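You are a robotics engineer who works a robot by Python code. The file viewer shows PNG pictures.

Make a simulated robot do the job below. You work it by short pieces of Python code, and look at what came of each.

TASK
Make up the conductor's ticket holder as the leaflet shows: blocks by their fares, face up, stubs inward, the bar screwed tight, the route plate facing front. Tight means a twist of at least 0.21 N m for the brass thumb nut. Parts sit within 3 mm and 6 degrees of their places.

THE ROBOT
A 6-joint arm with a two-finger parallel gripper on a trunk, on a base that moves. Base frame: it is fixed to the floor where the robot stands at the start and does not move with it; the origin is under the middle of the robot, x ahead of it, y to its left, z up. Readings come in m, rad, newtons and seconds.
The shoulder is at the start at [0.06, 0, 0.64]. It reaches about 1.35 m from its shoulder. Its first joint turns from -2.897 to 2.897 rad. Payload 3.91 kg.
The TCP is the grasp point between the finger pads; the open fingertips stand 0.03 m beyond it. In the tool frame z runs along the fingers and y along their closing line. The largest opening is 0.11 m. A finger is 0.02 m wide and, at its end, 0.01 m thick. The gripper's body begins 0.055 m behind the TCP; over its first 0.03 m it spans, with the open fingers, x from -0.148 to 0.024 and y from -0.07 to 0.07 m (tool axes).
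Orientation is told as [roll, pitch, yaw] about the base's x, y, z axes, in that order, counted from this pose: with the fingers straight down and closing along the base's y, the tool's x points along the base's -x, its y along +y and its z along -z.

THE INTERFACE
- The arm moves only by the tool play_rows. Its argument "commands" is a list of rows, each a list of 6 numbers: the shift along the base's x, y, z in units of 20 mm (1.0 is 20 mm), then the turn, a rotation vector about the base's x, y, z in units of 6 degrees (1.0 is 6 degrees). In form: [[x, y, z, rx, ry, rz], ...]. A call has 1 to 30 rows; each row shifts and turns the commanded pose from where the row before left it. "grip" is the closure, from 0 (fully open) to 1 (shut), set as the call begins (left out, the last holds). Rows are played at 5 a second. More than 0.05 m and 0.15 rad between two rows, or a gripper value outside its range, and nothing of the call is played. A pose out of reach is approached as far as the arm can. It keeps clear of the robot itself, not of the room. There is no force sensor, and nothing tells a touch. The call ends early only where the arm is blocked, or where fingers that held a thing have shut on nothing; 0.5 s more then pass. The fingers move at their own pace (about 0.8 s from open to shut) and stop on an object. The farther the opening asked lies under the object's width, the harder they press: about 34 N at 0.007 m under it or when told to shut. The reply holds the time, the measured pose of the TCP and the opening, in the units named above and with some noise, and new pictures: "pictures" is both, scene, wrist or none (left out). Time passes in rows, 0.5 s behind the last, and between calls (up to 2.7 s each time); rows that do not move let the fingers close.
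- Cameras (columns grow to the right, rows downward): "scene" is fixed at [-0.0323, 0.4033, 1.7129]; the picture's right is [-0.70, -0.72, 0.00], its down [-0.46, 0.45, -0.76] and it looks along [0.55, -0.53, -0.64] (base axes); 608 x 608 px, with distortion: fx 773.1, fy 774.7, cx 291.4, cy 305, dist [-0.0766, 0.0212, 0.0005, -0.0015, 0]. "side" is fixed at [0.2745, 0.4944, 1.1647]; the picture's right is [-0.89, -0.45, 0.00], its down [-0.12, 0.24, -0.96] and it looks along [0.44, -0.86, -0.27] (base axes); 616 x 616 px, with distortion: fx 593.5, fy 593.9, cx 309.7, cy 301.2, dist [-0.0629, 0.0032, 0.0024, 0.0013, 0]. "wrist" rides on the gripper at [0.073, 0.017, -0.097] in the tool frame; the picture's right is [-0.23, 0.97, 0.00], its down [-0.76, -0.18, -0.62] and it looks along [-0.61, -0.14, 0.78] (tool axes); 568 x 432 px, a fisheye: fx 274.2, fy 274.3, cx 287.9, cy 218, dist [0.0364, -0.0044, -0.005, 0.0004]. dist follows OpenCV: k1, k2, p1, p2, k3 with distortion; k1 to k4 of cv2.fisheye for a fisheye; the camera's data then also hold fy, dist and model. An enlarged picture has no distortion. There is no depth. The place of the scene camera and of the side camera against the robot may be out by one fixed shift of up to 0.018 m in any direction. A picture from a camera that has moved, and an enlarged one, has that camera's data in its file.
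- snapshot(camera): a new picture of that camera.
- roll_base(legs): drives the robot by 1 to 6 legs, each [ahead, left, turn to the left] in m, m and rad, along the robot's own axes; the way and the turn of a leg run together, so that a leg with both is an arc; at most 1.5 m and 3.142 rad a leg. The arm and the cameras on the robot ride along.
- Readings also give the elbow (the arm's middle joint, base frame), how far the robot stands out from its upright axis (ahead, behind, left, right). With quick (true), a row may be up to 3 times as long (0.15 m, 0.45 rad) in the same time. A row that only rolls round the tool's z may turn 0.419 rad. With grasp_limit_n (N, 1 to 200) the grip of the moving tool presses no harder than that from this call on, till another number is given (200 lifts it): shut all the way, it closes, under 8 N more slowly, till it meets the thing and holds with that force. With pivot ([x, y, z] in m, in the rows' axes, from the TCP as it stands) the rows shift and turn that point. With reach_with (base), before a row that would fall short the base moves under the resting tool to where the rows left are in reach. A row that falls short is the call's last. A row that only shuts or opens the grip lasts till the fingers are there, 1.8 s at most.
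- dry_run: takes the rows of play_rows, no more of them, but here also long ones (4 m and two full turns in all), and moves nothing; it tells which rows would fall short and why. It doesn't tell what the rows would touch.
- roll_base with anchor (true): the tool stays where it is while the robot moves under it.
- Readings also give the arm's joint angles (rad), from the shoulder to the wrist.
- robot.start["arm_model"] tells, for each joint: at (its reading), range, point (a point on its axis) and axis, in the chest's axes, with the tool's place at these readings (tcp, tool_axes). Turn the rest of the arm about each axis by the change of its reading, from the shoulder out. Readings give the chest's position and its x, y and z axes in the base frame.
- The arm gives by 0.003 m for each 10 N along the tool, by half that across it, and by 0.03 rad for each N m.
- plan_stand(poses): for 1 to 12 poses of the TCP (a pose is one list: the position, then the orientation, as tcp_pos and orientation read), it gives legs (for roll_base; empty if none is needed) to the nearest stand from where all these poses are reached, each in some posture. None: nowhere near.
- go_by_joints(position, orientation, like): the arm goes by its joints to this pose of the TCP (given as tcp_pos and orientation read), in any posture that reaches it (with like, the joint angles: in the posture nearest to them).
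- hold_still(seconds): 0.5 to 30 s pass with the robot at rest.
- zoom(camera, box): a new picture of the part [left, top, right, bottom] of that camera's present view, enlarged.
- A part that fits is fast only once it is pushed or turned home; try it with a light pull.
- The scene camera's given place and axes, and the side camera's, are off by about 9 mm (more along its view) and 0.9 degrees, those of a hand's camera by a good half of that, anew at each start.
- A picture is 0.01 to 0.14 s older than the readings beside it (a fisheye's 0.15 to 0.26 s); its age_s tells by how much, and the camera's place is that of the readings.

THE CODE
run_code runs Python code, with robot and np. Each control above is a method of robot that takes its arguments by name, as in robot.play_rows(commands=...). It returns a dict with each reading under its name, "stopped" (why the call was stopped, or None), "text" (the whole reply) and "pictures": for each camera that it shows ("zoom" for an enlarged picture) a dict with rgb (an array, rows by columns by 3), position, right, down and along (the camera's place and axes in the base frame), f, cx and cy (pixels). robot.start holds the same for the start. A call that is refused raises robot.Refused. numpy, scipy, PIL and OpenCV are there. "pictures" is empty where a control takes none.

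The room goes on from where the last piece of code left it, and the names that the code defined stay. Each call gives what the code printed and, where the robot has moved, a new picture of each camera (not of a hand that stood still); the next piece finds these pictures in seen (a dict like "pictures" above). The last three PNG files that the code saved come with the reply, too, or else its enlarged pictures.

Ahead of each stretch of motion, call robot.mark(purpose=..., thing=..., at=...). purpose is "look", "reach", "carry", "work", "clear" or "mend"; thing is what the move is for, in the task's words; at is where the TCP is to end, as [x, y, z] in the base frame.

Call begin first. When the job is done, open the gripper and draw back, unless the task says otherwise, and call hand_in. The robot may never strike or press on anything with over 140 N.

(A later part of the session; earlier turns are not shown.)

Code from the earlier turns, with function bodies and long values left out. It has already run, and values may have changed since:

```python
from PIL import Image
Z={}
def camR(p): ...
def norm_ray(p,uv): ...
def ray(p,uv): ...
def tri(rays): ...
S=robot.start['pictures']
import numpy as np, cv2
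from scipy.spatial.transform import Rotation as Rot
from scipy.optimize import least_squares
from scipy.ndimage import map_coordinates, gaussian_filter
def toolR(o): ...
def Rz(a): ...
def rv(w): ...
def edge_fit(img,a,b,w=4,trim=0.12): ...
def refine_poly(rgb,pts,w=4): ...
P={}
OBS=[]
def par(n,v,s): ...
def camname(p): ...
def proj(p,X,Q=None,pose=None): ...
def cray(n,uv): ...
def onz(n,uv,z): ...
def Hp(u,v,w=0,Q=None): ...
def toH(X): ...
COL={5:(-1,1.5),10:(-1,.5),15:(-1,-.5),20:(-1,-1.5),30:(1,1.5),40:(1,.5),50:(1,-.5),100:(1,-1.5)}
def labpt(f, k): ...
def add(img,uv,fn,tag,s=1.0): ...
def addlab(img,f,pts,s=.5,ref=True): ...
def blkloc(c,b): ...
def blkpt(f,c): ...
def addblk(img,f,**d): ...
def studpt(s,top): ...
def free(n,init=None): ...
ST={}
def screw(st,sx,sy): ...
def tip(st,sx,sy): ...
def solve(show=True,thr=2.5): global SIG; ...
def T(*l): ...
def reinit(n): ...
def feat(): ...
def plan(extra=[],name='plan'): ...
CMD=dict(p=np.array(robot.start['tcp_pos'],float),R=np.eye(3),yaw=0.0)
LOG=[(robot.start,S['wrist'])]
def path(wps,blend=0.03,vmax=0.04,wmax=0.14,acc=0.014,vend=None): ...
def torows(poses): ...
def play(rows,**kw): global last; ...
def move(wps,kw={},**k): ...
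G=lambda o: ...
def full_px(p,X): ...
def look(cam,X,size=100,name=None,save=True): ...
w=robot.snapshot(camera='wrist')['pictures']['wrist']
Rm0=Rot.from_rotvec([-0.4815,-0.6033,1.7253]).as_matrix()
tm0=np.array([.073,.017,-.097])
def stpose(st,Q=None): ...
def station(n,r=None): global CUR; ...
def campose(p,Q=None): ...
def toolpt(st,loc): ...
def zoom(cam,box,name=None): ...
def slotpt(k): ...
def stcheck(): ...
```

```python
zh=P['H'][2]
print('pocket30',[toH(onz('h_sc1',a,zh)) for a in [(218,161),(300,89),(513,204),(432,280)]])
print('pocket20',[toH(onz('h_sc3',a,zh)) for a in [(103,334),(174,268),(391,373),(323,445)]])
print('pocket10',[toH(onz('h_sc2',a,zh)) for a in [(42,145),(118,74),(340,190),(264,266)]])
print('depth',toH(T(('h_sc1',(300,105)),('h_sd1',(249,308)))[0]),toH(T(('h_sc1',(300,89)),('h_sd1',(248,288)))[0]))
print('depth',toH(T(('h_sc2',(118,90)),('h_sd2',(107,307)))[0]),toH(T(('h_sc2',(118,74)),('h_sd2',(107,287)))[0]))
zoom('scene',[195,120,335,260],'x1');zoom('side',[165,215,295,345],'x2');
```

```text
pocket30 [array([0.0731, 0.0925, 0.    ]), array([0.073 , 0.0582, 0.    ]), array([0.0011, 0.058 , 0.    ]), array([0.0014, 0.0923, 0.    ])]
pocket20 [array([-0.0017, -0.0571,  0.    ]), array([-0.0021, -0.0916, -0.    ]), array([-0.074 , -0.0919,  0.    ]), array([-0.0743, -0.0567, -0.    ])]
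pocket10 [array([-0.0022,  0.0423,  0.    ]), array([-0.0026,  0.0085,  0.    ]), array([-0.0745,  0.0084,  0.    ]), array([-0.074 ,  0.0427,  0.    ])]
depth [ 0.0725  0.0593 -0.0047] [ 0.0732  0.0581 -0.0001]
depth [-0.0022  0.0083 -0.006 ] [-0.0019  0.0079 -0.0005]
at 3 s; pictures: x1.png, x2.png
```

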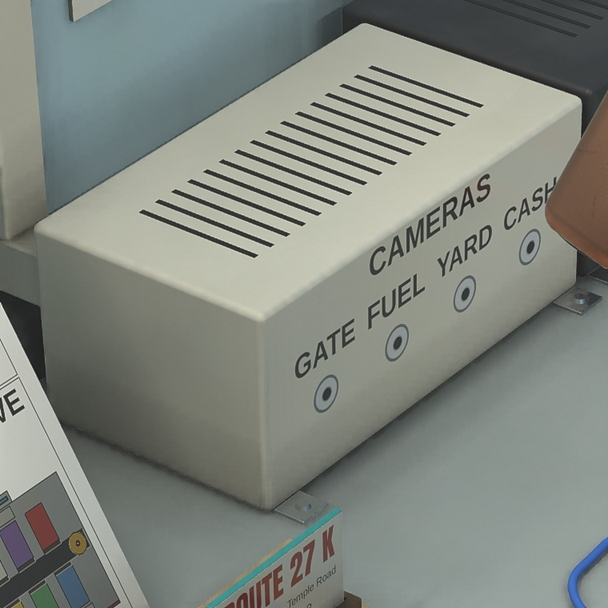

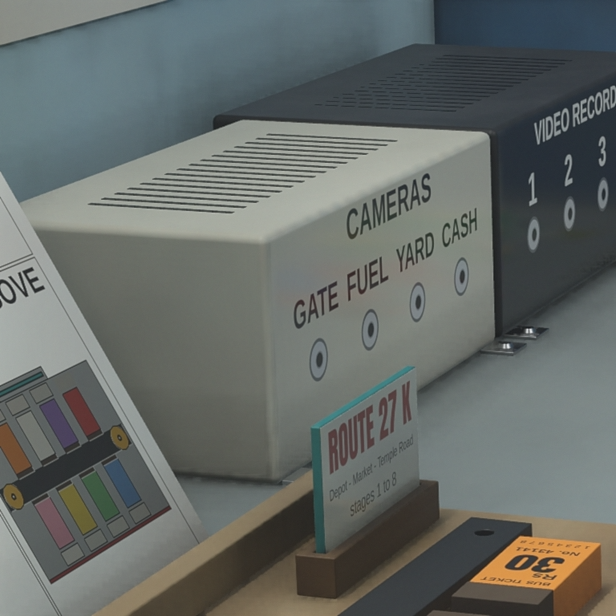

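```python
print('box',T(('x1',(261,319)),('x2',(266,242))))
b=P['B50']
r=move([[b[0]-.012,b[1],.90,b[2]+np.pi],[b[0],b[1],.874,b[2]+np.pi]])
station('s2')
def overlay(n,pts,save=None):
    im=Z[n]['rgb'].copy()
    for X in pts:
        uv=proj(Z[n],X);cv2.drawMarker(im,tuple(int(round(v)) for v in uv),(255,0,255),cv2.MARKER_CROSS,7,1)
    Image.fromarray(im).save((save or n)+'.png')
look('side',CMD['p']+[0,0,.0],103,'g_side2');look('scene',CMD['p']+[0,0,.0],100,'g_scene2');
zoom('wrist',[205,90,355,240],'w2a');
for n in('g_side2','g_scene2'):print(n,[proj(Z[n],f(P)) for f in(screw('s2',-1,1),screw('s2',1,1),tip('s2',-1,-1),tip('s2',1,-1))])
```

```text
box (array([ 0.9455, -0.4462,  0.9072]), array([0.42, 0.42]))
t 5.1 rows 9 cmd [ 0.7086 -0.4128  0.874 ] 0.4571 tcp [0.7064, -0.4103, 0.8753] [-0.005, 0.001, 0.458] open 0.0504 j6 -1.023
g_side2 [array([297.3929, 183.2627]), array([337.0703, 183.1028]), array([283.6892, 382.1762]), array([347.6529, 381.9652])]
g_scene2 [array([247.1821, 253.9077]), array([284.4869, 261.7599]), array([296.821 , 334.1436]), array([357.8783, 347.2414])]
at 5 s; pictures: scene, wrist, side, g_side2.png, g_scene2.png, w2a.png
```

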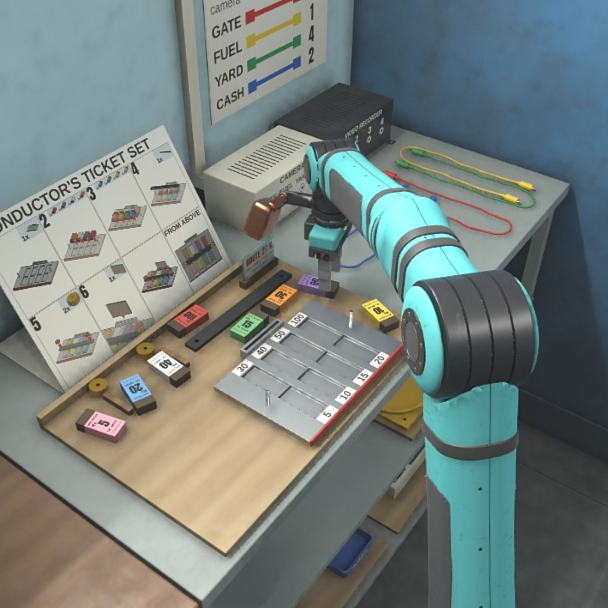

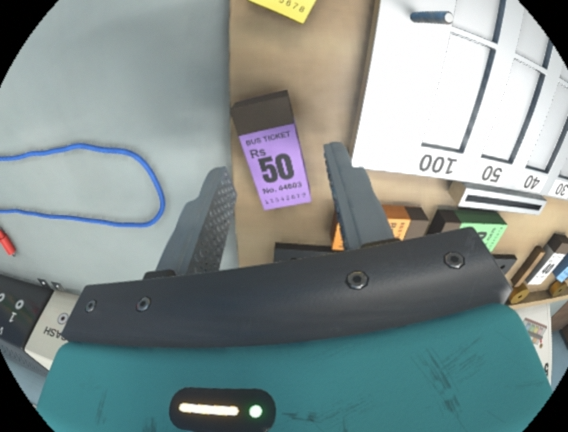

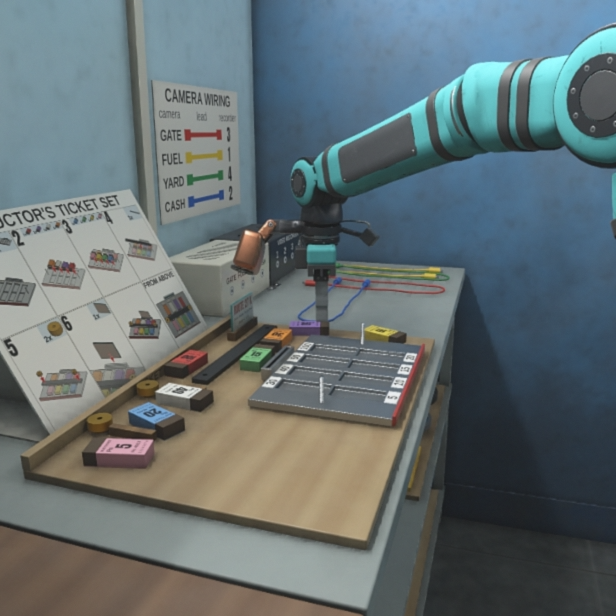

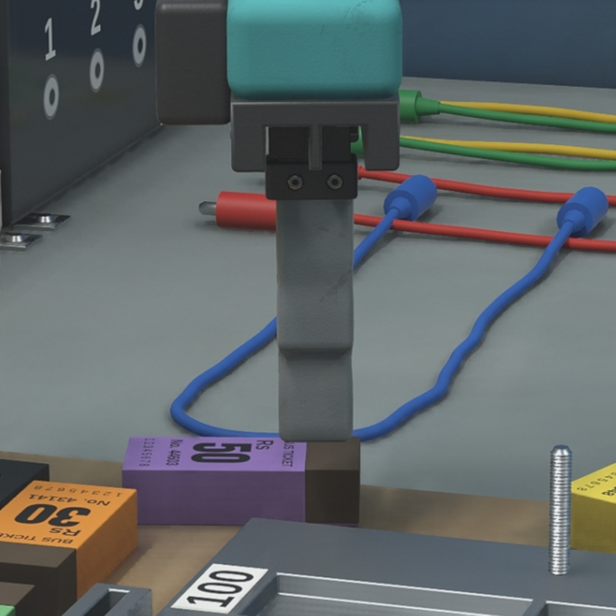

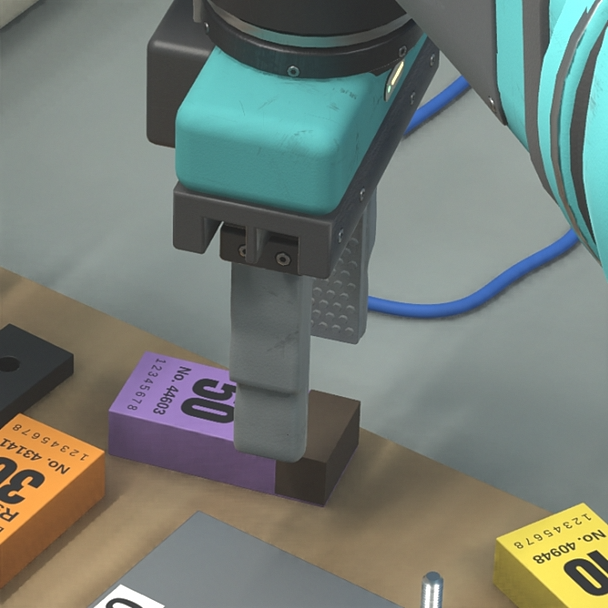

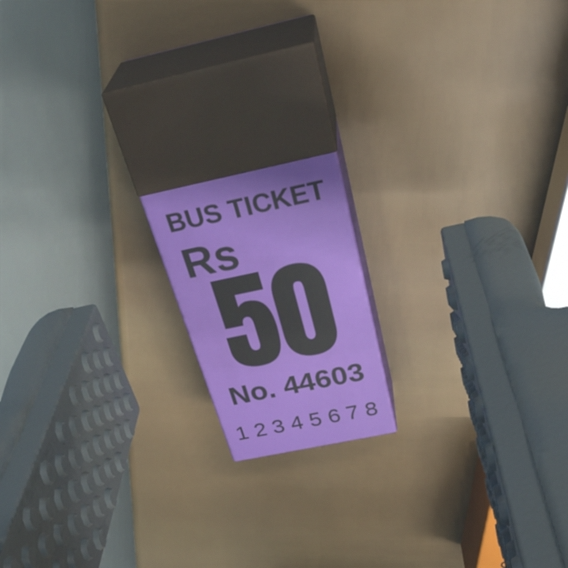

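```python
add('g_side2',(295,182),screw('s2',-1,1),'scr',1);add('g_side2',(335,181.5),screw('s2',1,1),'scr',1)
add('g_scene2',(283,259),screw('s2',1,1),'scr',1);add('g_scene2',(358,344),tip('s2',1,-1),'tip',2)
addblk('w2a',50,EL=(235,461),ER=(394,432),ML=(139,196),MR=(336,152),SL=(104,94),SR=(316,41))
zoom('wrist',[400,0,560,160],'w2b');zoom('wrist',[405,125,555,275],'w2c')
solve(show=['H','ztray','B50','e_s2','lab','wrist_t','wrist_r']);stcheck()
```

```text
rms 0.628793357960425 287
H [ 0.5909 -0.2474  0.8253  0.1561] +- [0.0006 0.0007 0.0009 0.0024]
ztray [0.8125] +- [0.001]
B50 [ 0.7086 -0.413  -2.6852] +- [0.0007 0.0006 0.0032]
e_s2 [ 0.0001 -0.      0.0006 -0.0023 -0.     -0.0005] +- [0.0006 0.0006 0.0007 0.0022 0.0017 0.0018]
lab [0.0763 0.0924 0.018  0.05  ] +- [0.0002 0.0003 0.0001 0.0001]
wrist_t [0.0054 0.0032 0.0025] +- [0.0004 0.0005 0.0007]
wrist_r [-0.0059 -0.002  -0.0044] +- [0.0018 0.0019 0.0021]
s0 fit-cmd [ 0.4175 -0.1888  0.1316] read-cmd [0. 0. 0.] cam-cmd [-1.4934 -0.5578  0.4725]
s1 fit-cmd [-1.0309  0.5772  0.9796] read-cmd [-0.5  0.4  1.7] cam-cmd [-2.3701  1.9254  2.1593]
s2 fit-cmd [-2.1118  2.4689  1.8867] read-cmd [-2.2396  2.4705  1.3   ] cam-cmd [-2.0339  1.9976  1.422 ]
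at 5 s; pictures: w2b.png, w2c.png
```

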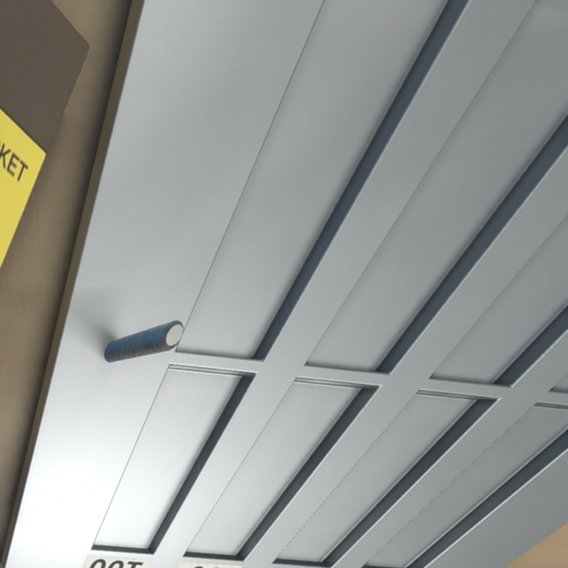

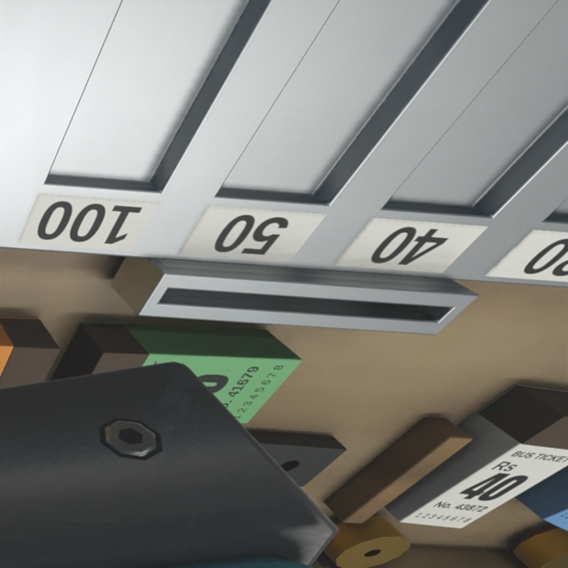

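```python
add('w2b',(175,334),studpt(-1,1),'stud-11',1.5)
for k,c in [('BL',(436,333)),('FL',(477,294)),('BR',(138,315)),('FR',(164,273))]:add('w2c',c,slotpt(k),'slot'+k,2)
add('w2c',(373,552),free('nutB'),'nutB',1)
addlab('w2c',50,[(287,261),(179,255),(209,205),(326,213)],1.5)
addlab('w2c',40,[(442,273),(337,265),(375,216),(488,226)],1.5)
solve(show=['H','ztray','B50','e_s2'])
def sync(st=None):
    R,p=stpose(st or CUR);CMD['p']=p.copy();CMD['yaw']+=wrap(np.arctan2(-R[1,0],-R[0,0])-CMD['yaw'])
wrap=lambda a:(a+np.pi)%(2*np.pi)-np.pi
sync()
fl=lambda v:[float(x) for x in v[:3]]
def pocket(f,a=0):
    s,j=COL[f];return Hp(s*(.0376-a)-.0003,j*.05+.0002,-.005)
b=P['B50'];zt=P['ztray'][0]
move([[b[0],b[1],zt+.038,b[2]+np.pi]],acc=.01)
play([[0]*6],grip=1.0,grasp_limit_n=25)
pk=pocket(50);hy=P['H'][3]
if .026<last['opening']<.035:
    robot.mark(purpose='carry',thing='ticket block Rs 50',at=fl(pk+[0,0,.038]))
    move([[b[0],b[1],.895,CMD['yaw']],[pk[0],pk[1],.895,hy],[pk[0],pk[1],pk[2]+.038+.011,hy]],blend=.025)
    station('s3')
    X=CMD['p']-[0,0,.022]
    look('side',X+[0,0,.025],110,'g_side3');look('scene',X+[0,0,.01],100,'g_scene3');zoom('wrist',[190,80,380,270],'w3a')
```

```text
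rms 0.6704054987648993 301
  out b_sd1 B40MR [ 1.7139 -0.4677]
  out g_side2 scr [ 1.4944 -2.4951]
  out g_side2 scr [ 1.1891 -2.2294]
H [ 0.5911 -0.2473  0.8253  0.155 ] +- [0.0006 0.0007 0.0009 0.0024]
ztray [0.8126] +- [0.001]
B50 [ 0.7085 -0.4129 -2.684 ] +- [0.0007 0.0006 0.003 ]
e_s2 [ 0.0001 -0.      0.0007  0.0009  0.0023  0.0021] +- [0.0006 0.0006 0.0007 0.0015 0.0018 0.0015]
t 6.1 rows 3 cmd [ 0.7085 -0.4129  0.8506] 0.4576 tcp [0.7092, -0.415, 0.8511] [-0.005, 0.001, 0.458] open 0.0504 j6 -1.025
t 7.2 rows 1 cmd [ 0.7085 -0.4129  0.8506] 0.4576 tcp [0.7091, -0.4149, 0.8507] [0.001, 0.006, 0.457] open 0.0312 j6 -1.025
t 9.4 rows 9 cmd [ 0.6317 -0.266   0.8693] 0.155 tcp [0.6315, -0.2681, 0.8685] [-0.003, -0.004, 0.156] open 0.0312 j6 -0.593
at 9 s; pictures: scene, wrist, side, g_side3.png, g_scene3.png, w3a.png
```

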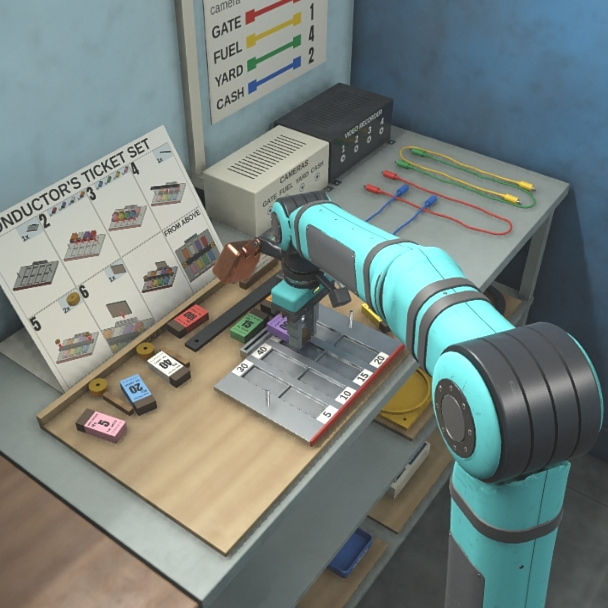

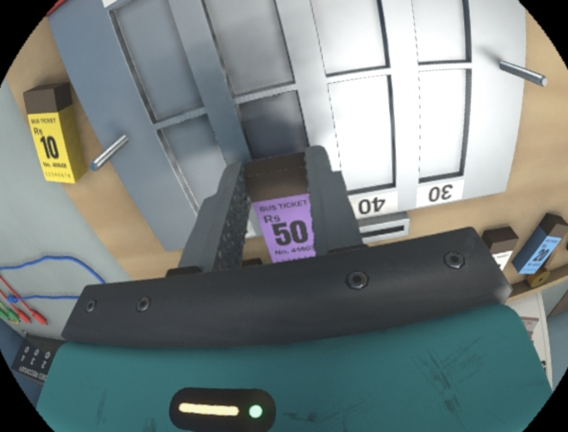

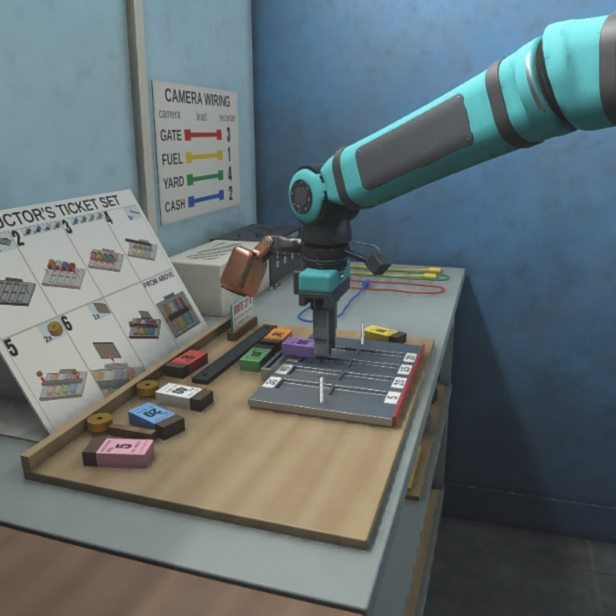

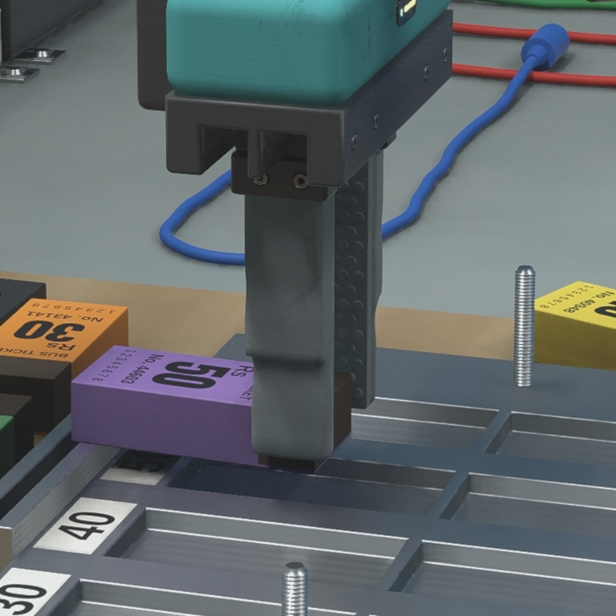

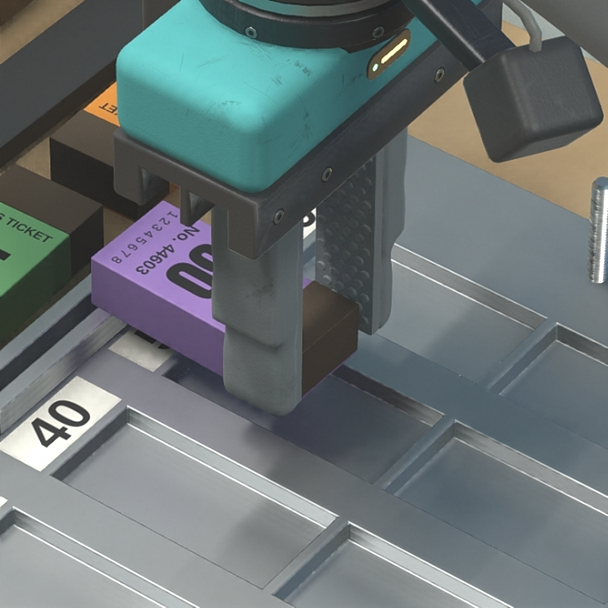

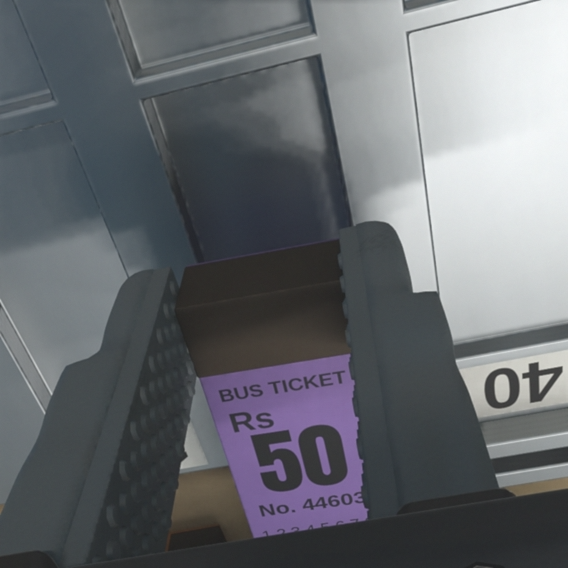

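```python
pts=[blkpt(50,c)(P) for c in('EL','ER','ML','MR','SL','SR')]
for n in('g_side2','g_scene2','w2a'):overlay(n,pts,'o_'+n)
print(T(('g_scene2',(145,352)),('g_side2',(129,437))),T(('g_scene2',(109,409)),('g_side2',(123,471))),pts[:2])
for n,a,b in [('EL',(162,201),(114,346)),('ER',(91,258),(71,384)),('ERb',(92,304),(73,441))]:
    X,e=T(('g_scene3',a),('g_side3',b));print(n,toH(X),e)
print(toH(CMD['p']),toH(last['tcp_pos']))
```

```text
(array([ 0.7664, -0.4046,  0.8292]), array([0.07, 0.07])) (array([ 0.754 , -0.3773,  0.8284]), array([0.53, 0.53])) [array([ 0.7467, -0.4118,  0.8294]), array([ 0.7327, -0.3833,  0.8294])]
EL [ 0.1008 -0.0434  0.0249] [0.12 0.12]
ER [ 0.1022 -0.013   0.024 ] [0.15 0.15]
ERb [ 0.1016 -0.0121  0.0079] [0.09 0.09]
[ 0.0373 -0.0248  0.044 ] [ 0.0367 -0.0268  0.0432]
at 9 s; pictures: o_g_side2.png, o_g_scene2.png, o_w2a.png
```

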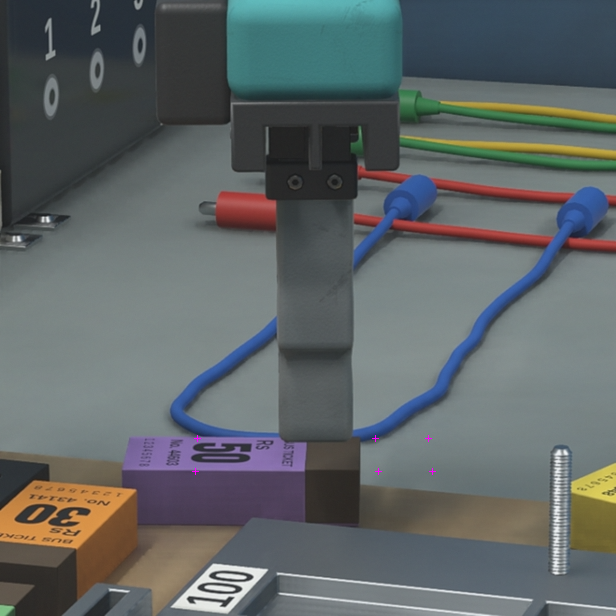

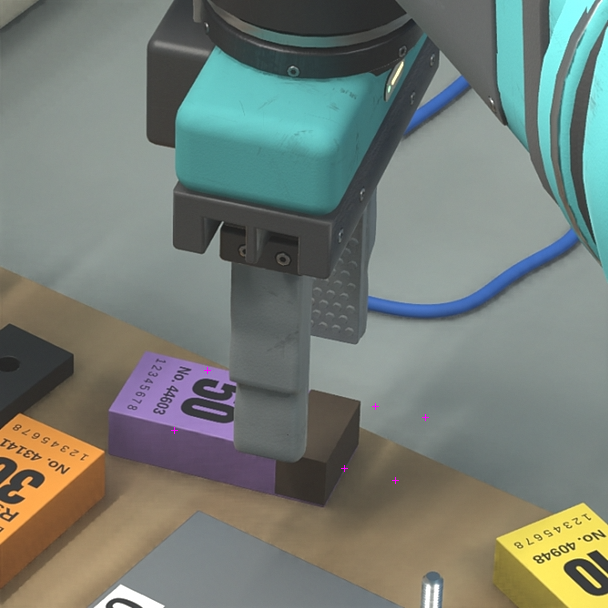

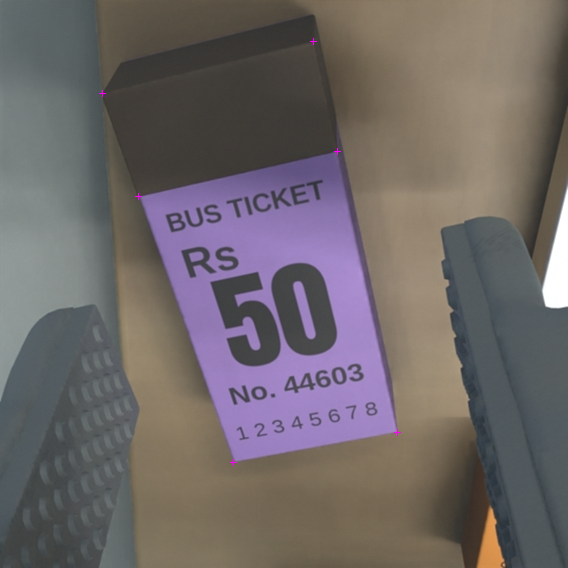

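```python
def hitbox(o,X,box):
    R,c,h=box;o_=(o-c)@R;d=(X-o)@R
    with np.errstate(divide='ignore',invalid='ignore'):
        t1=(-h-o_)/d;t2=(h-o_)/d
    tn=np.minimum(t1,t2).max(-1);tf=np.maximum(t1,t2).min(-1)
    return (tn<tf)&(tn<1)&(tf>0)
def handboxes(st=None,m=.0015):
    st=st or CUR;R,p=stpose(st);o=ST[st]['o'];B=[]
    for s in(1,-1):
        B.append((R,p+R@[0,s*(o/2+.005),.017],np.array([.0105,.005,.013])+m))
        B.append((R,p+R@[0,s*(o/2+.008),-.025],np.array([.011,.008,.032])+m))
    B.append((R,p+R@[0,0,-.085],np.array([.024,.07,.031])+m))
    B.append((R,p+R@[-.12,0,-.1],np.array([.032,.035,.042])))
    return B
def boxsegs(h,c=(0,0,0)):
    h=np.array(h);sg=[]
    for ax in range(3):
        for s1 in(1,-1):
            for s2 in(1,-1):
                a=np.zeros(3);a[(ax+1)%3]=s1;a[(ax+2)%3]=s2;b=a.copy();a[ax]=-1;b[ax]=1;sg.append((a*h+c,b*h+c))
    return sg
def blockmodel():
    b=P['blk'];h=np.array([b[0],b[1],b[2]/2]);sg=boxsegs(h);m=b[3]
    sg+=[(np.array([m,-h[1],h[2]]),np.array([m,h[1],h[2]]))]+[(np.array([m,s*h[1],-h[2]]),np.array([m,s*h[1],h[2]])) for s in(1,-1)]
    return sg,[(np.zeros(3),h-.0001)]
def edgefit(imgs,model,R,c,occ=[],ws=(10,6,4,3),dof=(1,1,1,1,1,1),draw=True,wt={},step=.0012):
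    sg,selfb=model;pts=[];tan=[]
    for a,b in sg:
        L=np.linalg.norm(b-a);n=max(2,int(L/step))
        for t in (np.arange(n)+.5)/n*.9+.05:pts.append(a+t*(b-a));tan.append((b-a)/L)
    pts=np.array(pts);tan=np.array(tan);dof=np.array(dof,float)
    IM={i:gaussian_filter(np.sqrt(Z[i]['rgb'].astype(float)+8)*16,(1,1,0)) for i in imgs};ps={i:campose(Z[i]) for i in imgs}
    for w in ws:
        M=[]
        for i in imgs:
            X=c+pts@R.T;o=ps[i][1];vis=np.ones(len(X),bool)
            for bx in list(occ)+[(R,c+R@cc,hh) for cc,hh in selfb]:vis&=~hitbox(o,X,bx)
            uv=proj(Z[i],X,pose=ps[i]);t=proj(Z[i],X+1e-4*tan@R.T,pose=ps[i])-uv;t/=np.linalg.norm(t,axis=1)[:,None]+1e-12;n=np.c_[-t[:,1],t[:,0]]
            vis&=(uv>w+2).all(1)&(uv<IM[i].shape[0]-w-2).all(1);idx=np.where(vis)[0]
            if not len(idx):continue
            oo=np.arange(-w-1,w+1.01,.25);Q=uv[idx,None]+oo[None,:,None]*n[idx,None]
            v=np.stack([map_coordinates(IM[i][...,k],[Q[...,1],Q[...,0]],order=1,mode='nearest') for k in range(3)],-1)
            g=gaussian_filter(np.linalg.norm(np.gradient(v,axis=1),axis=-1)*4,(0,2))
            pk=np.zeros_like(g,bool);pk[:,1:-1]=(g[:,1:-1]>=g[:,:-2])&(g[:,1:-1]>=g[:,2:])
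            sc=g*pk*np.exp(-.5*(oo/w)**2);k=sc.argmax(1);gm=sc.max(1);ok=gm>2.0
            M.append((i,idx[ok],(uv[idx]+oo[k,None]*n[idx])[ok],n[idx][ok],np.minimum(1,gm[ok]/8)*wt.get(i,1)))
        def res(x):
            x=x*dof;Rn=rv(x[3:]*.03)@R
            return np.concatenate([((proj(Z[i],c+x[:3]*1e-3+pts[ix]@Rn.T,pose=ps[i])-q)*n).sum(1)*ww for i,ix,q,n,ww in M]+[x*.05])
        o=least_squares(res,np.zeros(6),loss='cauchy',f_scale=max(.7,w/4));x=o.x*dof;c=c+x[:3]*1e-3;R=rv(x[3:]*.03)@R
    if draw:
        for i,ix,q,n,ww in M:
            im=Z[i]['rgb'].copy()
            for u in proj(Z[i],c+pts[ix]@R.T,pose=ps[i]).round().astype(int):
                if 0<=u[0]<im.shape[1] and 0<=u[1]<im.shape[0]:im[u[1],u[0]]=(0,255,0)
            Image.fromarray(im).save('o_'+i+'.png')
    return R,c,(len(o.fun)-6,round(float(np.median(abs(o.fun))),2),round(float((abs(o.fun)<1).mean()),2))
def eul(R):return Rot.from_matrix(R).as_euler('xyz')
BL={f:(Rz(P[f'B{f}'][2]),np.array([*P[f'B{f}'][:2],P['ztray'][0]+P['blk'][2]/2])) for f in COL}
def others(f=None):
    b=P['blk'];h=np.array([b[0],b[1],b[2]/2])
    return [(*BL[g],h+.0003) for g in BL if g!=f]+[(Rz(P['H'][3]),Hp(0,0,-.006),np.array([.094,.14,.0063])),(Rz(P['H'][3]),Hp(.1025,0,-.002),np.array([.0078,.0502,.0098]))]
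def measure(f,R=None,c=None,size=100,ws=(10,6,4,3),dof=(1,)*6,draw=True,cams=('scene','side')):
    if R is None:R,c=BL[f]
    ims=[]
    for cam in cams:look(cam,c,size,'m_'+cam,save=False);ims.append('m_'+cam)
    R2,c2,q=edgefit(ims,blockmodel(),R,c,handboxes()+others(f),ws,dof,draw)
    print(f,'c',c2,'moved mm',((c2-c)*1e3).round(2),'rpy',eul(R2),'q',q)
    return R2,c2
R,c=measure(50,Rz(hy+np.pi),Hp(.0667,-.0275,.015))
print(toH(c),eul(Rz(hy+np.pi).T@R));BL[50]=(R,c)
for f in(40,30,100,15,20,5,10):measure(f,dof=(1,1,0,0,0,1),draw=False)
```

```text
50 c [ 0.6613 -0.2637  0.8413] moved mm [0.09 0.45 1.06] rpy [ 0.008   0.0129 -3.0191] q (298, 0.24, 0.93)
[ 0.0669 -0.0271  0.0161] [ 0.008   0.0129 -0.0325]
40 c [ 0.7467 -0.0735  0.821 ] moved mm [ 0.11 -0.08  0.  ] rpy [ 0.      0.     -3.0551] q (639, 0.49, 0.78)
30 c [ 0.7497 -0.3244  0.821 ] moved mm [ 0.11 -0.02  0.  ] rpy [0.     0.     1.7457] q (250, 0.47, 0.93)
100 c [ 0.8185 -0.1702  0.821 ] moved mm [0.12 0.16 0.  ] rpy [0.     0.     1.6463] q (639, 0.31, 0.82)
15 c [ 0.7349 -0.24    0.821 ] moved mm [0.04 0.08 0.  ] rpy [ 0.      0.     -1.3848] q (552, 0.51, 0.74)
20 c [ 0.7354 -0.0039  0.821 ] moved mm [ 0.15 -0.09  0.  ] rpy [0.     0.     2.9387] q (626, 0.46, 0.82)
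5 c [0.7205 0.0749 0.821 ] moved mm [ 0.07 -0.01  0.  ] rpy [0.     0.     0.4104] q (664, 0.49, 0.79)
10 c [ 0.5944 -0.4232  0.821 ] moved mm [0.42 0.13 0.  ] rpy [0.     0.     2.9288] q (426, 0.49, 0.91)
at 9 s; pictures: o_m_scene.png, o_m_side.png
```

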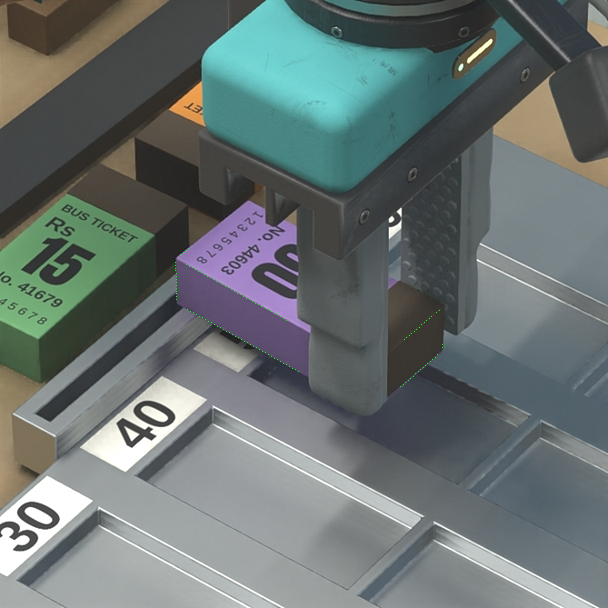

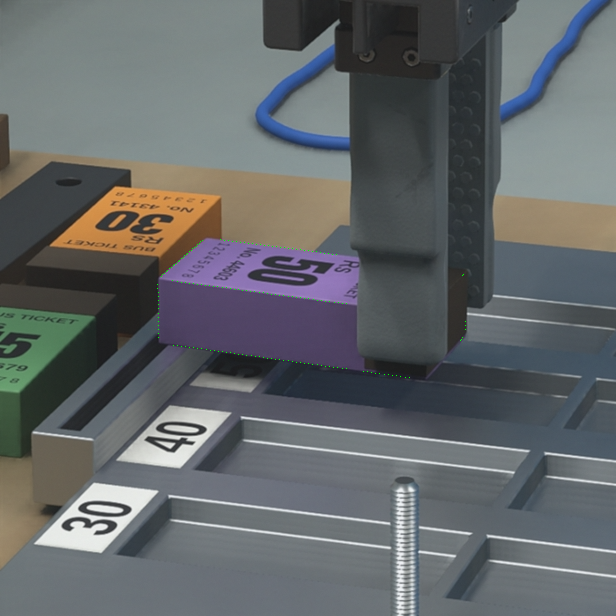

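```python
add('g_side3',(260.5,178),screw('s3',-1,1),'scr',1.5);add('g_side3',(300.5,181),screw('s3',1,1),'scr',1)
add('g_scene3',(371,336),tip('s3',1,-1),'tip',2);add('g_side3',(367,409),tip('s3',1,-1),'tip',2)
solve(show=['H','ztray','e_s3']);print(toH(stpose('s3')[1]))
hy=P['H'][3]
def target(f):
    s,j=COL[f];return pocket(f)+[0,0,P['blk'][2]/2],P['H'][3]+(np.pi if s>0 else 0)
def corr(f,R,c,dz):
    """commanded pose that brings the held block dz over its seat"""
    ct,yt=target(f);dy=wrap(yt-eul(R)[2]);p=stpose(CUR)[1]
    c2=p+Rz(dy)@(c-p);d=ct+[0,0,dz]-c2
    return np.array([*(CMD['p']+d),CMD['yaw']+dy])
R,c=measure(50,draw=False)
w=corr(50,R,c,.0115);print(w)
robot.mark(purpose='carry',thing='ticket block Rs 50',at=fl(w-[0,0,.0115,0]))
move([np.r_[CMD['p']+[-.004,0,.004],CMD['yaw']],w],blend=.004,acc=.008)
station('s4')
ct,yt=target(50)
R,c=measure(50,Rz(yt),ct+[0,0,.011]);print(toH(c)-toH(ct),eul(Rz(yt).T@R))
look('side',CMD['p']+[0,0,.003],110,'g_side4');
```

```text
rms 0.6684867638727716 305
  out b_sd1 B40MR [ 1.7149 -0.4698]
  out g_side2 scr [ 1.6469 -2.5692]
  out g_side2 scr [ 1.1412 -2.2996]
H [ 0.591  -0.2474  0.825   0.1552] +- [0.0005 0.0006 0.0008 0.0023]
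ztray [0.8122] +- [0.0008]
e_s3 [ 0.0002  0.0003  0.0006  0.0002  0.0001 -0.    ] +- [0.0006 0.0007 0.0006 0.0019 0.0019 0.002 ]
[ 0.0371 -0.0265  0.0441]
50 c [ 0.6612 -0.2638  0.841 ] moved mm [-0.07 -0.04 -0.31] rpy [ 0.0084  0.0131 -3.0187] q (304, 0.23, 0.93)
[ 0.6023 -0.2693  0.8682  0.1873]
t 10.7 rows 4 cmd [ 0.6023 -0.2693  0.8682] 0.1873 tcp [0.6033, -0.2707, 0.8665] [0.0, 0.001, 0.182] open 0.031 j6 -0.644
50 c [ 0.632  -0.2661  0.839 ] moved mm [ 0.36 -0.03 -0.41] rpy [ 0.0037  0.0148 -2.9911] q (300, 0.23, 0.94)
[ 0.0004 -0.0001  0.0106] [ 0.0037  0.0148 -0.0047]
at 11 s; pictures: scene, wrist, side, o_m_scene.png, o_m_side.png, g_side4.png
```

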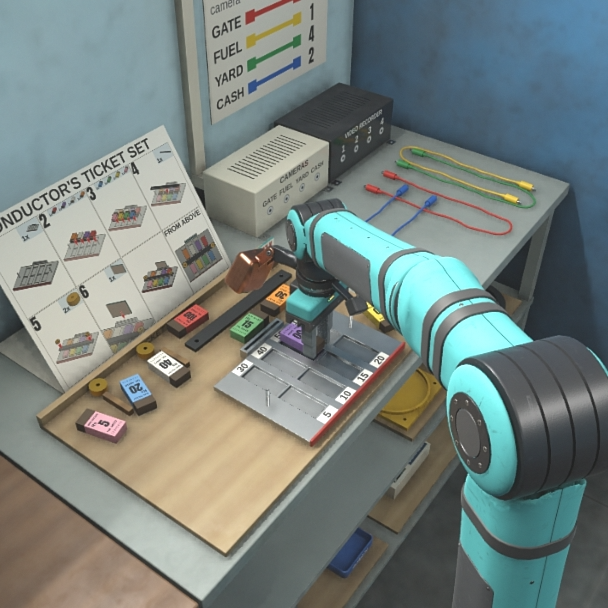

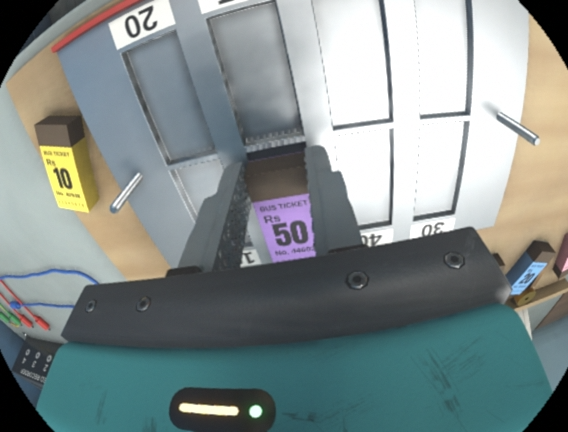

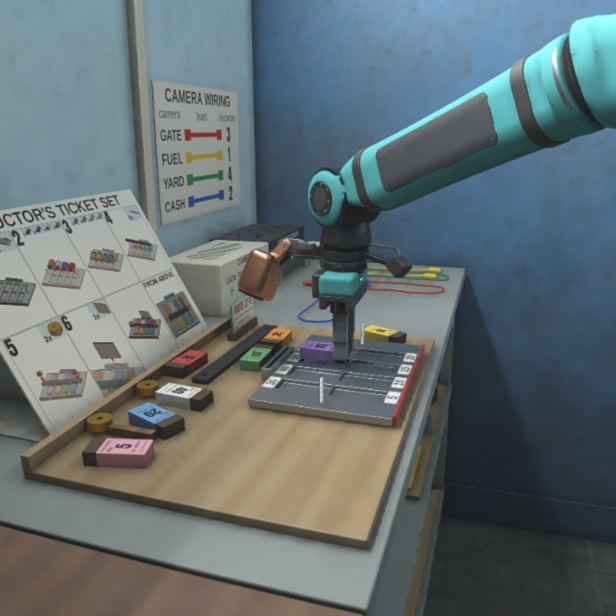

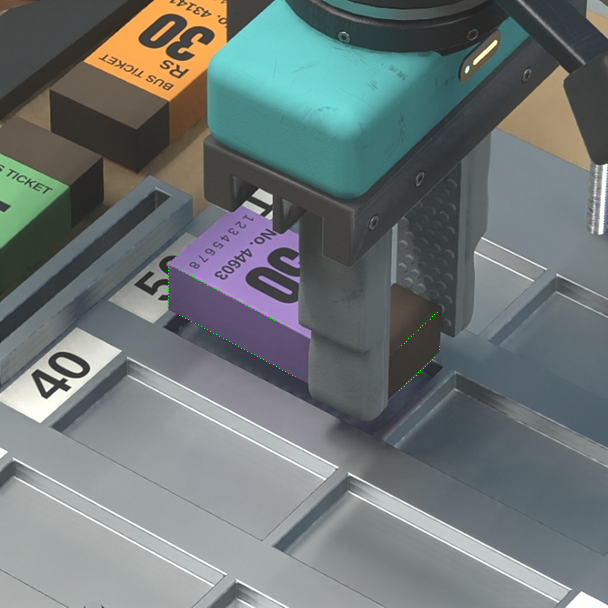

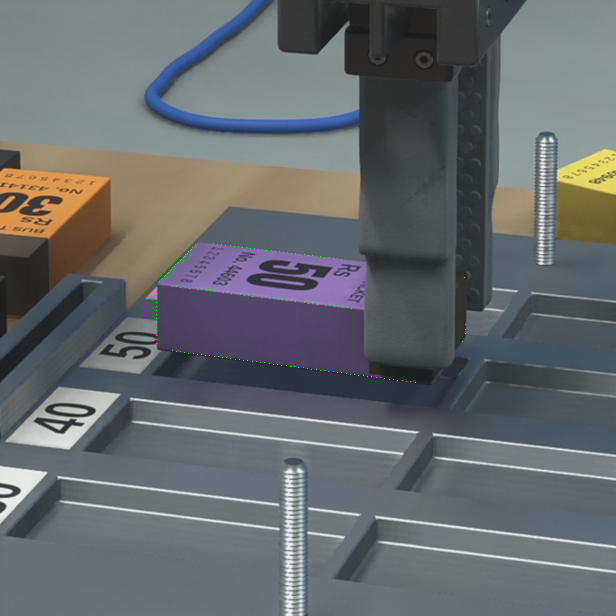

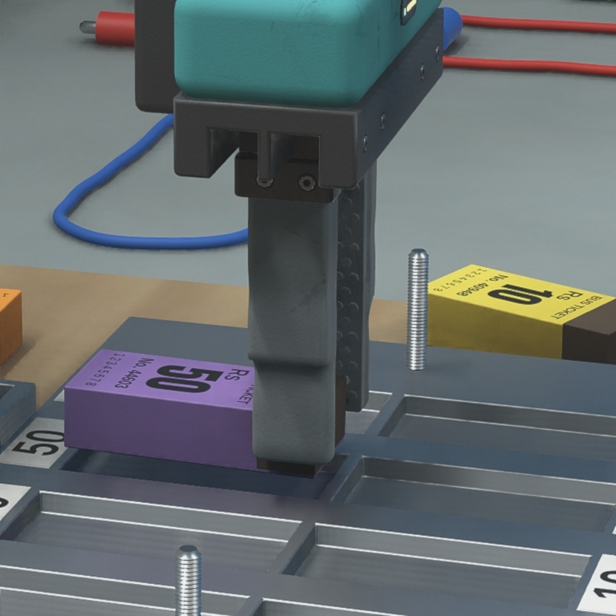

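```python
add('g_side4',(307,183),screw('s4',1,1),'scr',1);add('g_side4',(361,412),tip('s4',1,-1),'tip',2)
F=feat()
for f,k in((40,'stripB'),(20,'stripA')):print(f,((F[k]-BL[f][1])@BL[f][0]))
NS=[10]
def st():NS[0]+=1;station(f's{NS[0]}')
def seat(f,R,c,dz=.0003):
    w=corr(f,R,c,dz);mid=w.copy();mid[2]=CMD['p'][2]-.002
    move([mid,w],blend=.002,acc=.004);st()
    ct,yt=target(f);R,c=measure(f,Rz(yt),ct,draw=False);d=toH(c)-toH(ct);print('seat',d*1e3,eul(Rz(yt).T@R));BL[f]=(R,c)
    return abs(d[2])<.0015 and np.abs(eul(Rz(yt).T@R)).max()<.03
OFF=np.array([0,.0015,0]) # command minus true place
def grasp_pose(f,a,yaw,h=.008):
    R,c=BL[f];p=c+R@[a,0,0];y=eul(R)[2];y=yaw+(y-yaw+np.pi/4)%(np.pi/2)-np.pi/4
    return np.array([p[0]+OFF[0],p[1]+OFF[1],P['ztray'][0]+.03+h+OFF[2],y])
up=lambda w,dz:np.array(w)+[0,0,dz,0]
here=lambda:np.r_[CMD['p'],CMD['yaw']]
if seat(50,R,c):
    robot.mark(purpose='clear',thing='ticket block Rs 50',at=fl(up(here(),.03)))
    play([[0]*6],grip=G(.042))
    g=grasp_pose(40,.027,0.)
    robot.mark(purpose='reach',thing='ticket block Rs 40',at=fl(g))
    h=here();h[2]=.905
    move([h,[g[0],g[1],.905,g[3]],up(g,.018)],blend=.03);st()
    BL[50]=measure(50,draw=False);print(toH(BL[50][1])-toH(target(50)[0]))
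    BL[40]=measure(40,dof=(1,1,0,0,0,1))
```

```text
40 [[-0.0457  0.0206  0.002 ]
 [-0.0464  0.0292  0.002 ]
 [ 0.0131  0.0344  0.002 ]
 [ 0.0143  0.0256  0.002 ]]
20 [[-0.0279 -0.0481  0.002 ]
 [-0.0304 -0.0402  0.0026]
 [ 0.0243 -0.0181  0.0019]
 [ 0.0268 -0.0259  0.0013]]
t 11.7 rows 3 cmd [ 0.602  -0.2694  0.8579] 0.192 tcp [0.6026, -0.2703, 0.8574] [-0.001, 0.003, 0.19] open 0.031 j6 -0.653
50 c [ 0.6316 -0.2663  0.8295] moved mm [-0.06 -0.19  1.11] rpy [ 0.051   0.0143 -2.9773] q (167, 0.08, 0.87)
seat [-0.0929 -0.1746  1.1095] [0.051  0.0143 0.0091]
at 12 s; pictures: scene, wrist, side, 087_zoom.png, 088_zoom.png
```

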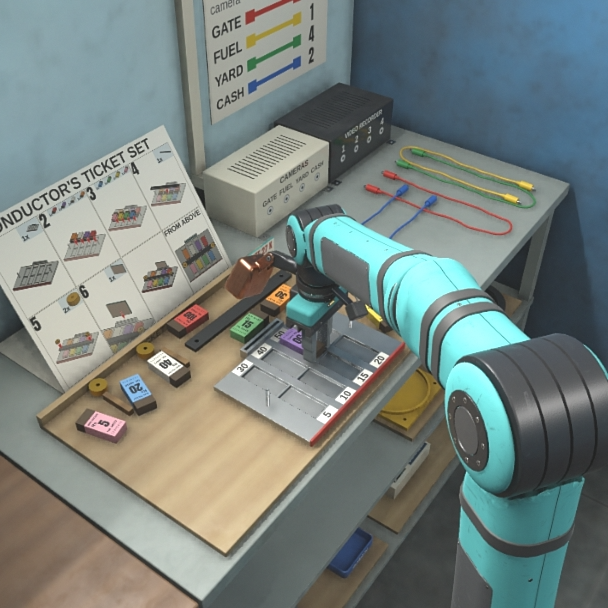

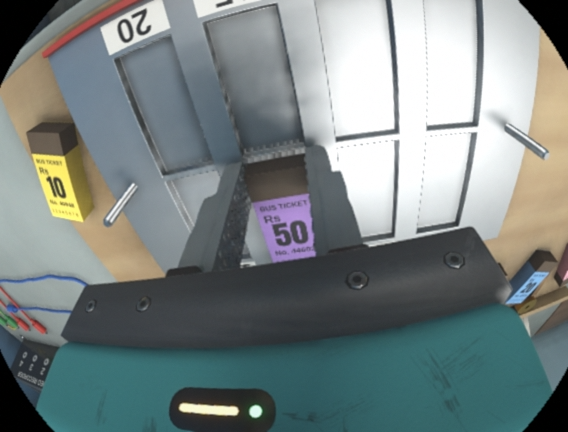

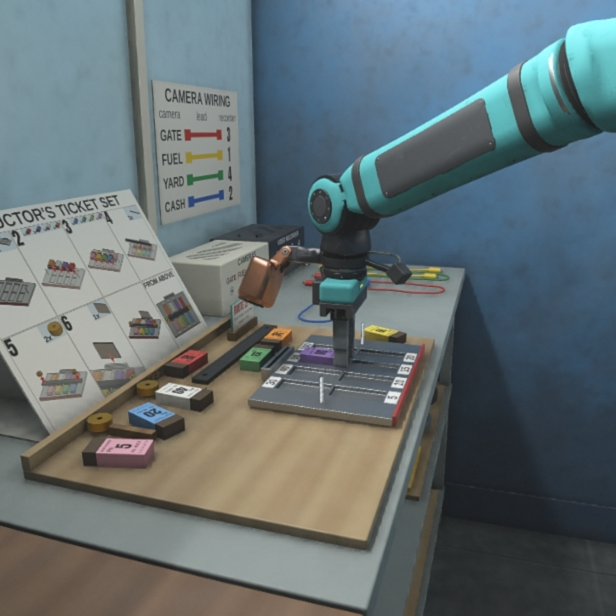

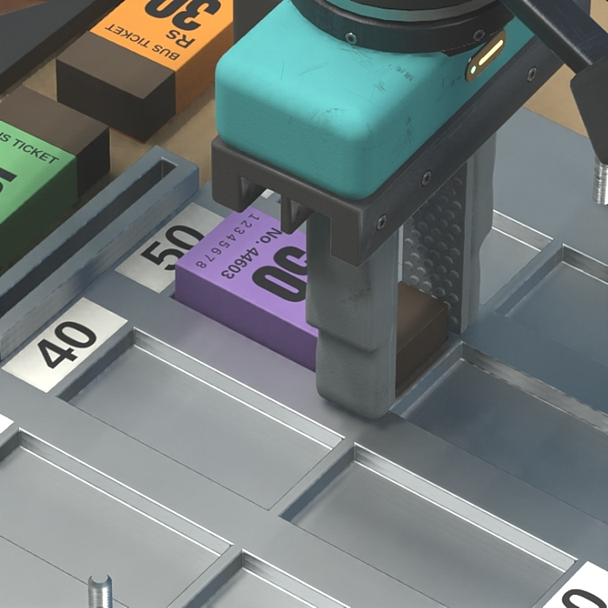

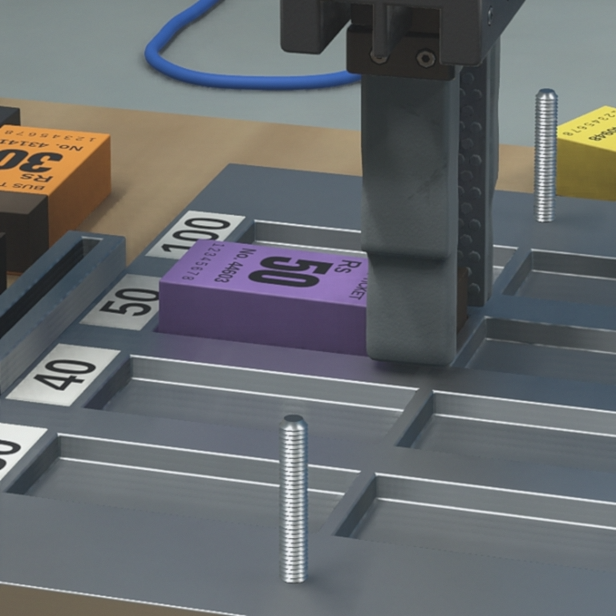

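```python
def seat(f,R,c,dz=.0002):
    w=corr(f,R,c,dz);mid=w.copy();mid[2]=CMD['p'][2]-.002
    move([mid,w],blend=.002,acc=.004);st()
    ct,yt=target(f);R,c=measure(f,Rz(yt),ct,draw=False,dof=(1,1,1,0,0,1));d=toH(c)-toH(ct);print('seat',d*1e3,eul(Rz(yt).T@R));BL[f]=(R,c)
    return abs(d[2])<.002 and abs(d[:2]).max()<.0015 and abs(last['tcp_pos'][2]-CMD['p'][2])<.002
def release_to(f,f2,g,o=.042,o2=.042,zc=.905):
    robot.mark(purpose='clear',thing=f'ticket block Rs {f}',at=fl(up(here(),.03)))
    play([[0]*6],grip=G(o))
    robot.mark(purpose='reach',thing=f'ticket block Rs {f2}',at=fl(g))
    h=here();h[2]=zc
    ps=path([h,[g[0],g[1],zc,g[3]],up(g,.018)],blend=.03)
    if o2!=o:
        k=int(np.argmax(ps[:,2]>zc-.012))+1;k=max(k,len(ps)-30);play(torows(ps[:k]));play(torows(ps[k:]),grip=G(o2))
    else: play(torows(ps))
    st()
    BL[f]=measure(f,Rz(target(f)[1]),target(f)[0],draw=False);print('placed',(toH(BL[f][1])-toH(target(f)[0]))*1e3)
    BL[f2]=measure(f2,dof=(1,1,0,0,0,1))
g=grasp_pose(40,.027,0.)
release_to(50,40,g)
```

```text
t 12.2 rows 1 cmd [ 0.602  -0.2694  0.8579] 0.192 tcp [0.6028, -0.2706, 0.8579] [0.001, 0.003, 0.19] open 0.0422 j6 -0.653
t 15.3 rows 11 cmd [ 0.7197 -0.0741  0.8682] 0.0783 tcp [0.7198, -0.0759, 0.8697] [0.0, 0.003, 0.075] open 0.0422 j6 -0.192
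50 c [ 0.6317 -0.2666  0.829 ] moved mm [ 0.02 -0.51  0.58] rpy [ 0.0957  0.0005 -2.9832] q (310, 0.24, 0.78)
placed [-0.0624 -0.5085  0.5774]
40 c [ 0.7464 -0.0733  0.821 ] moved mm [-0.23  0.1   0.  ] rpy [ 0.      0.     -3.0578] q (442, 0.49, 0.8)
at 15 s; pictures: scene, wrist, side, o_m_scene.png, o_m_side.png
```

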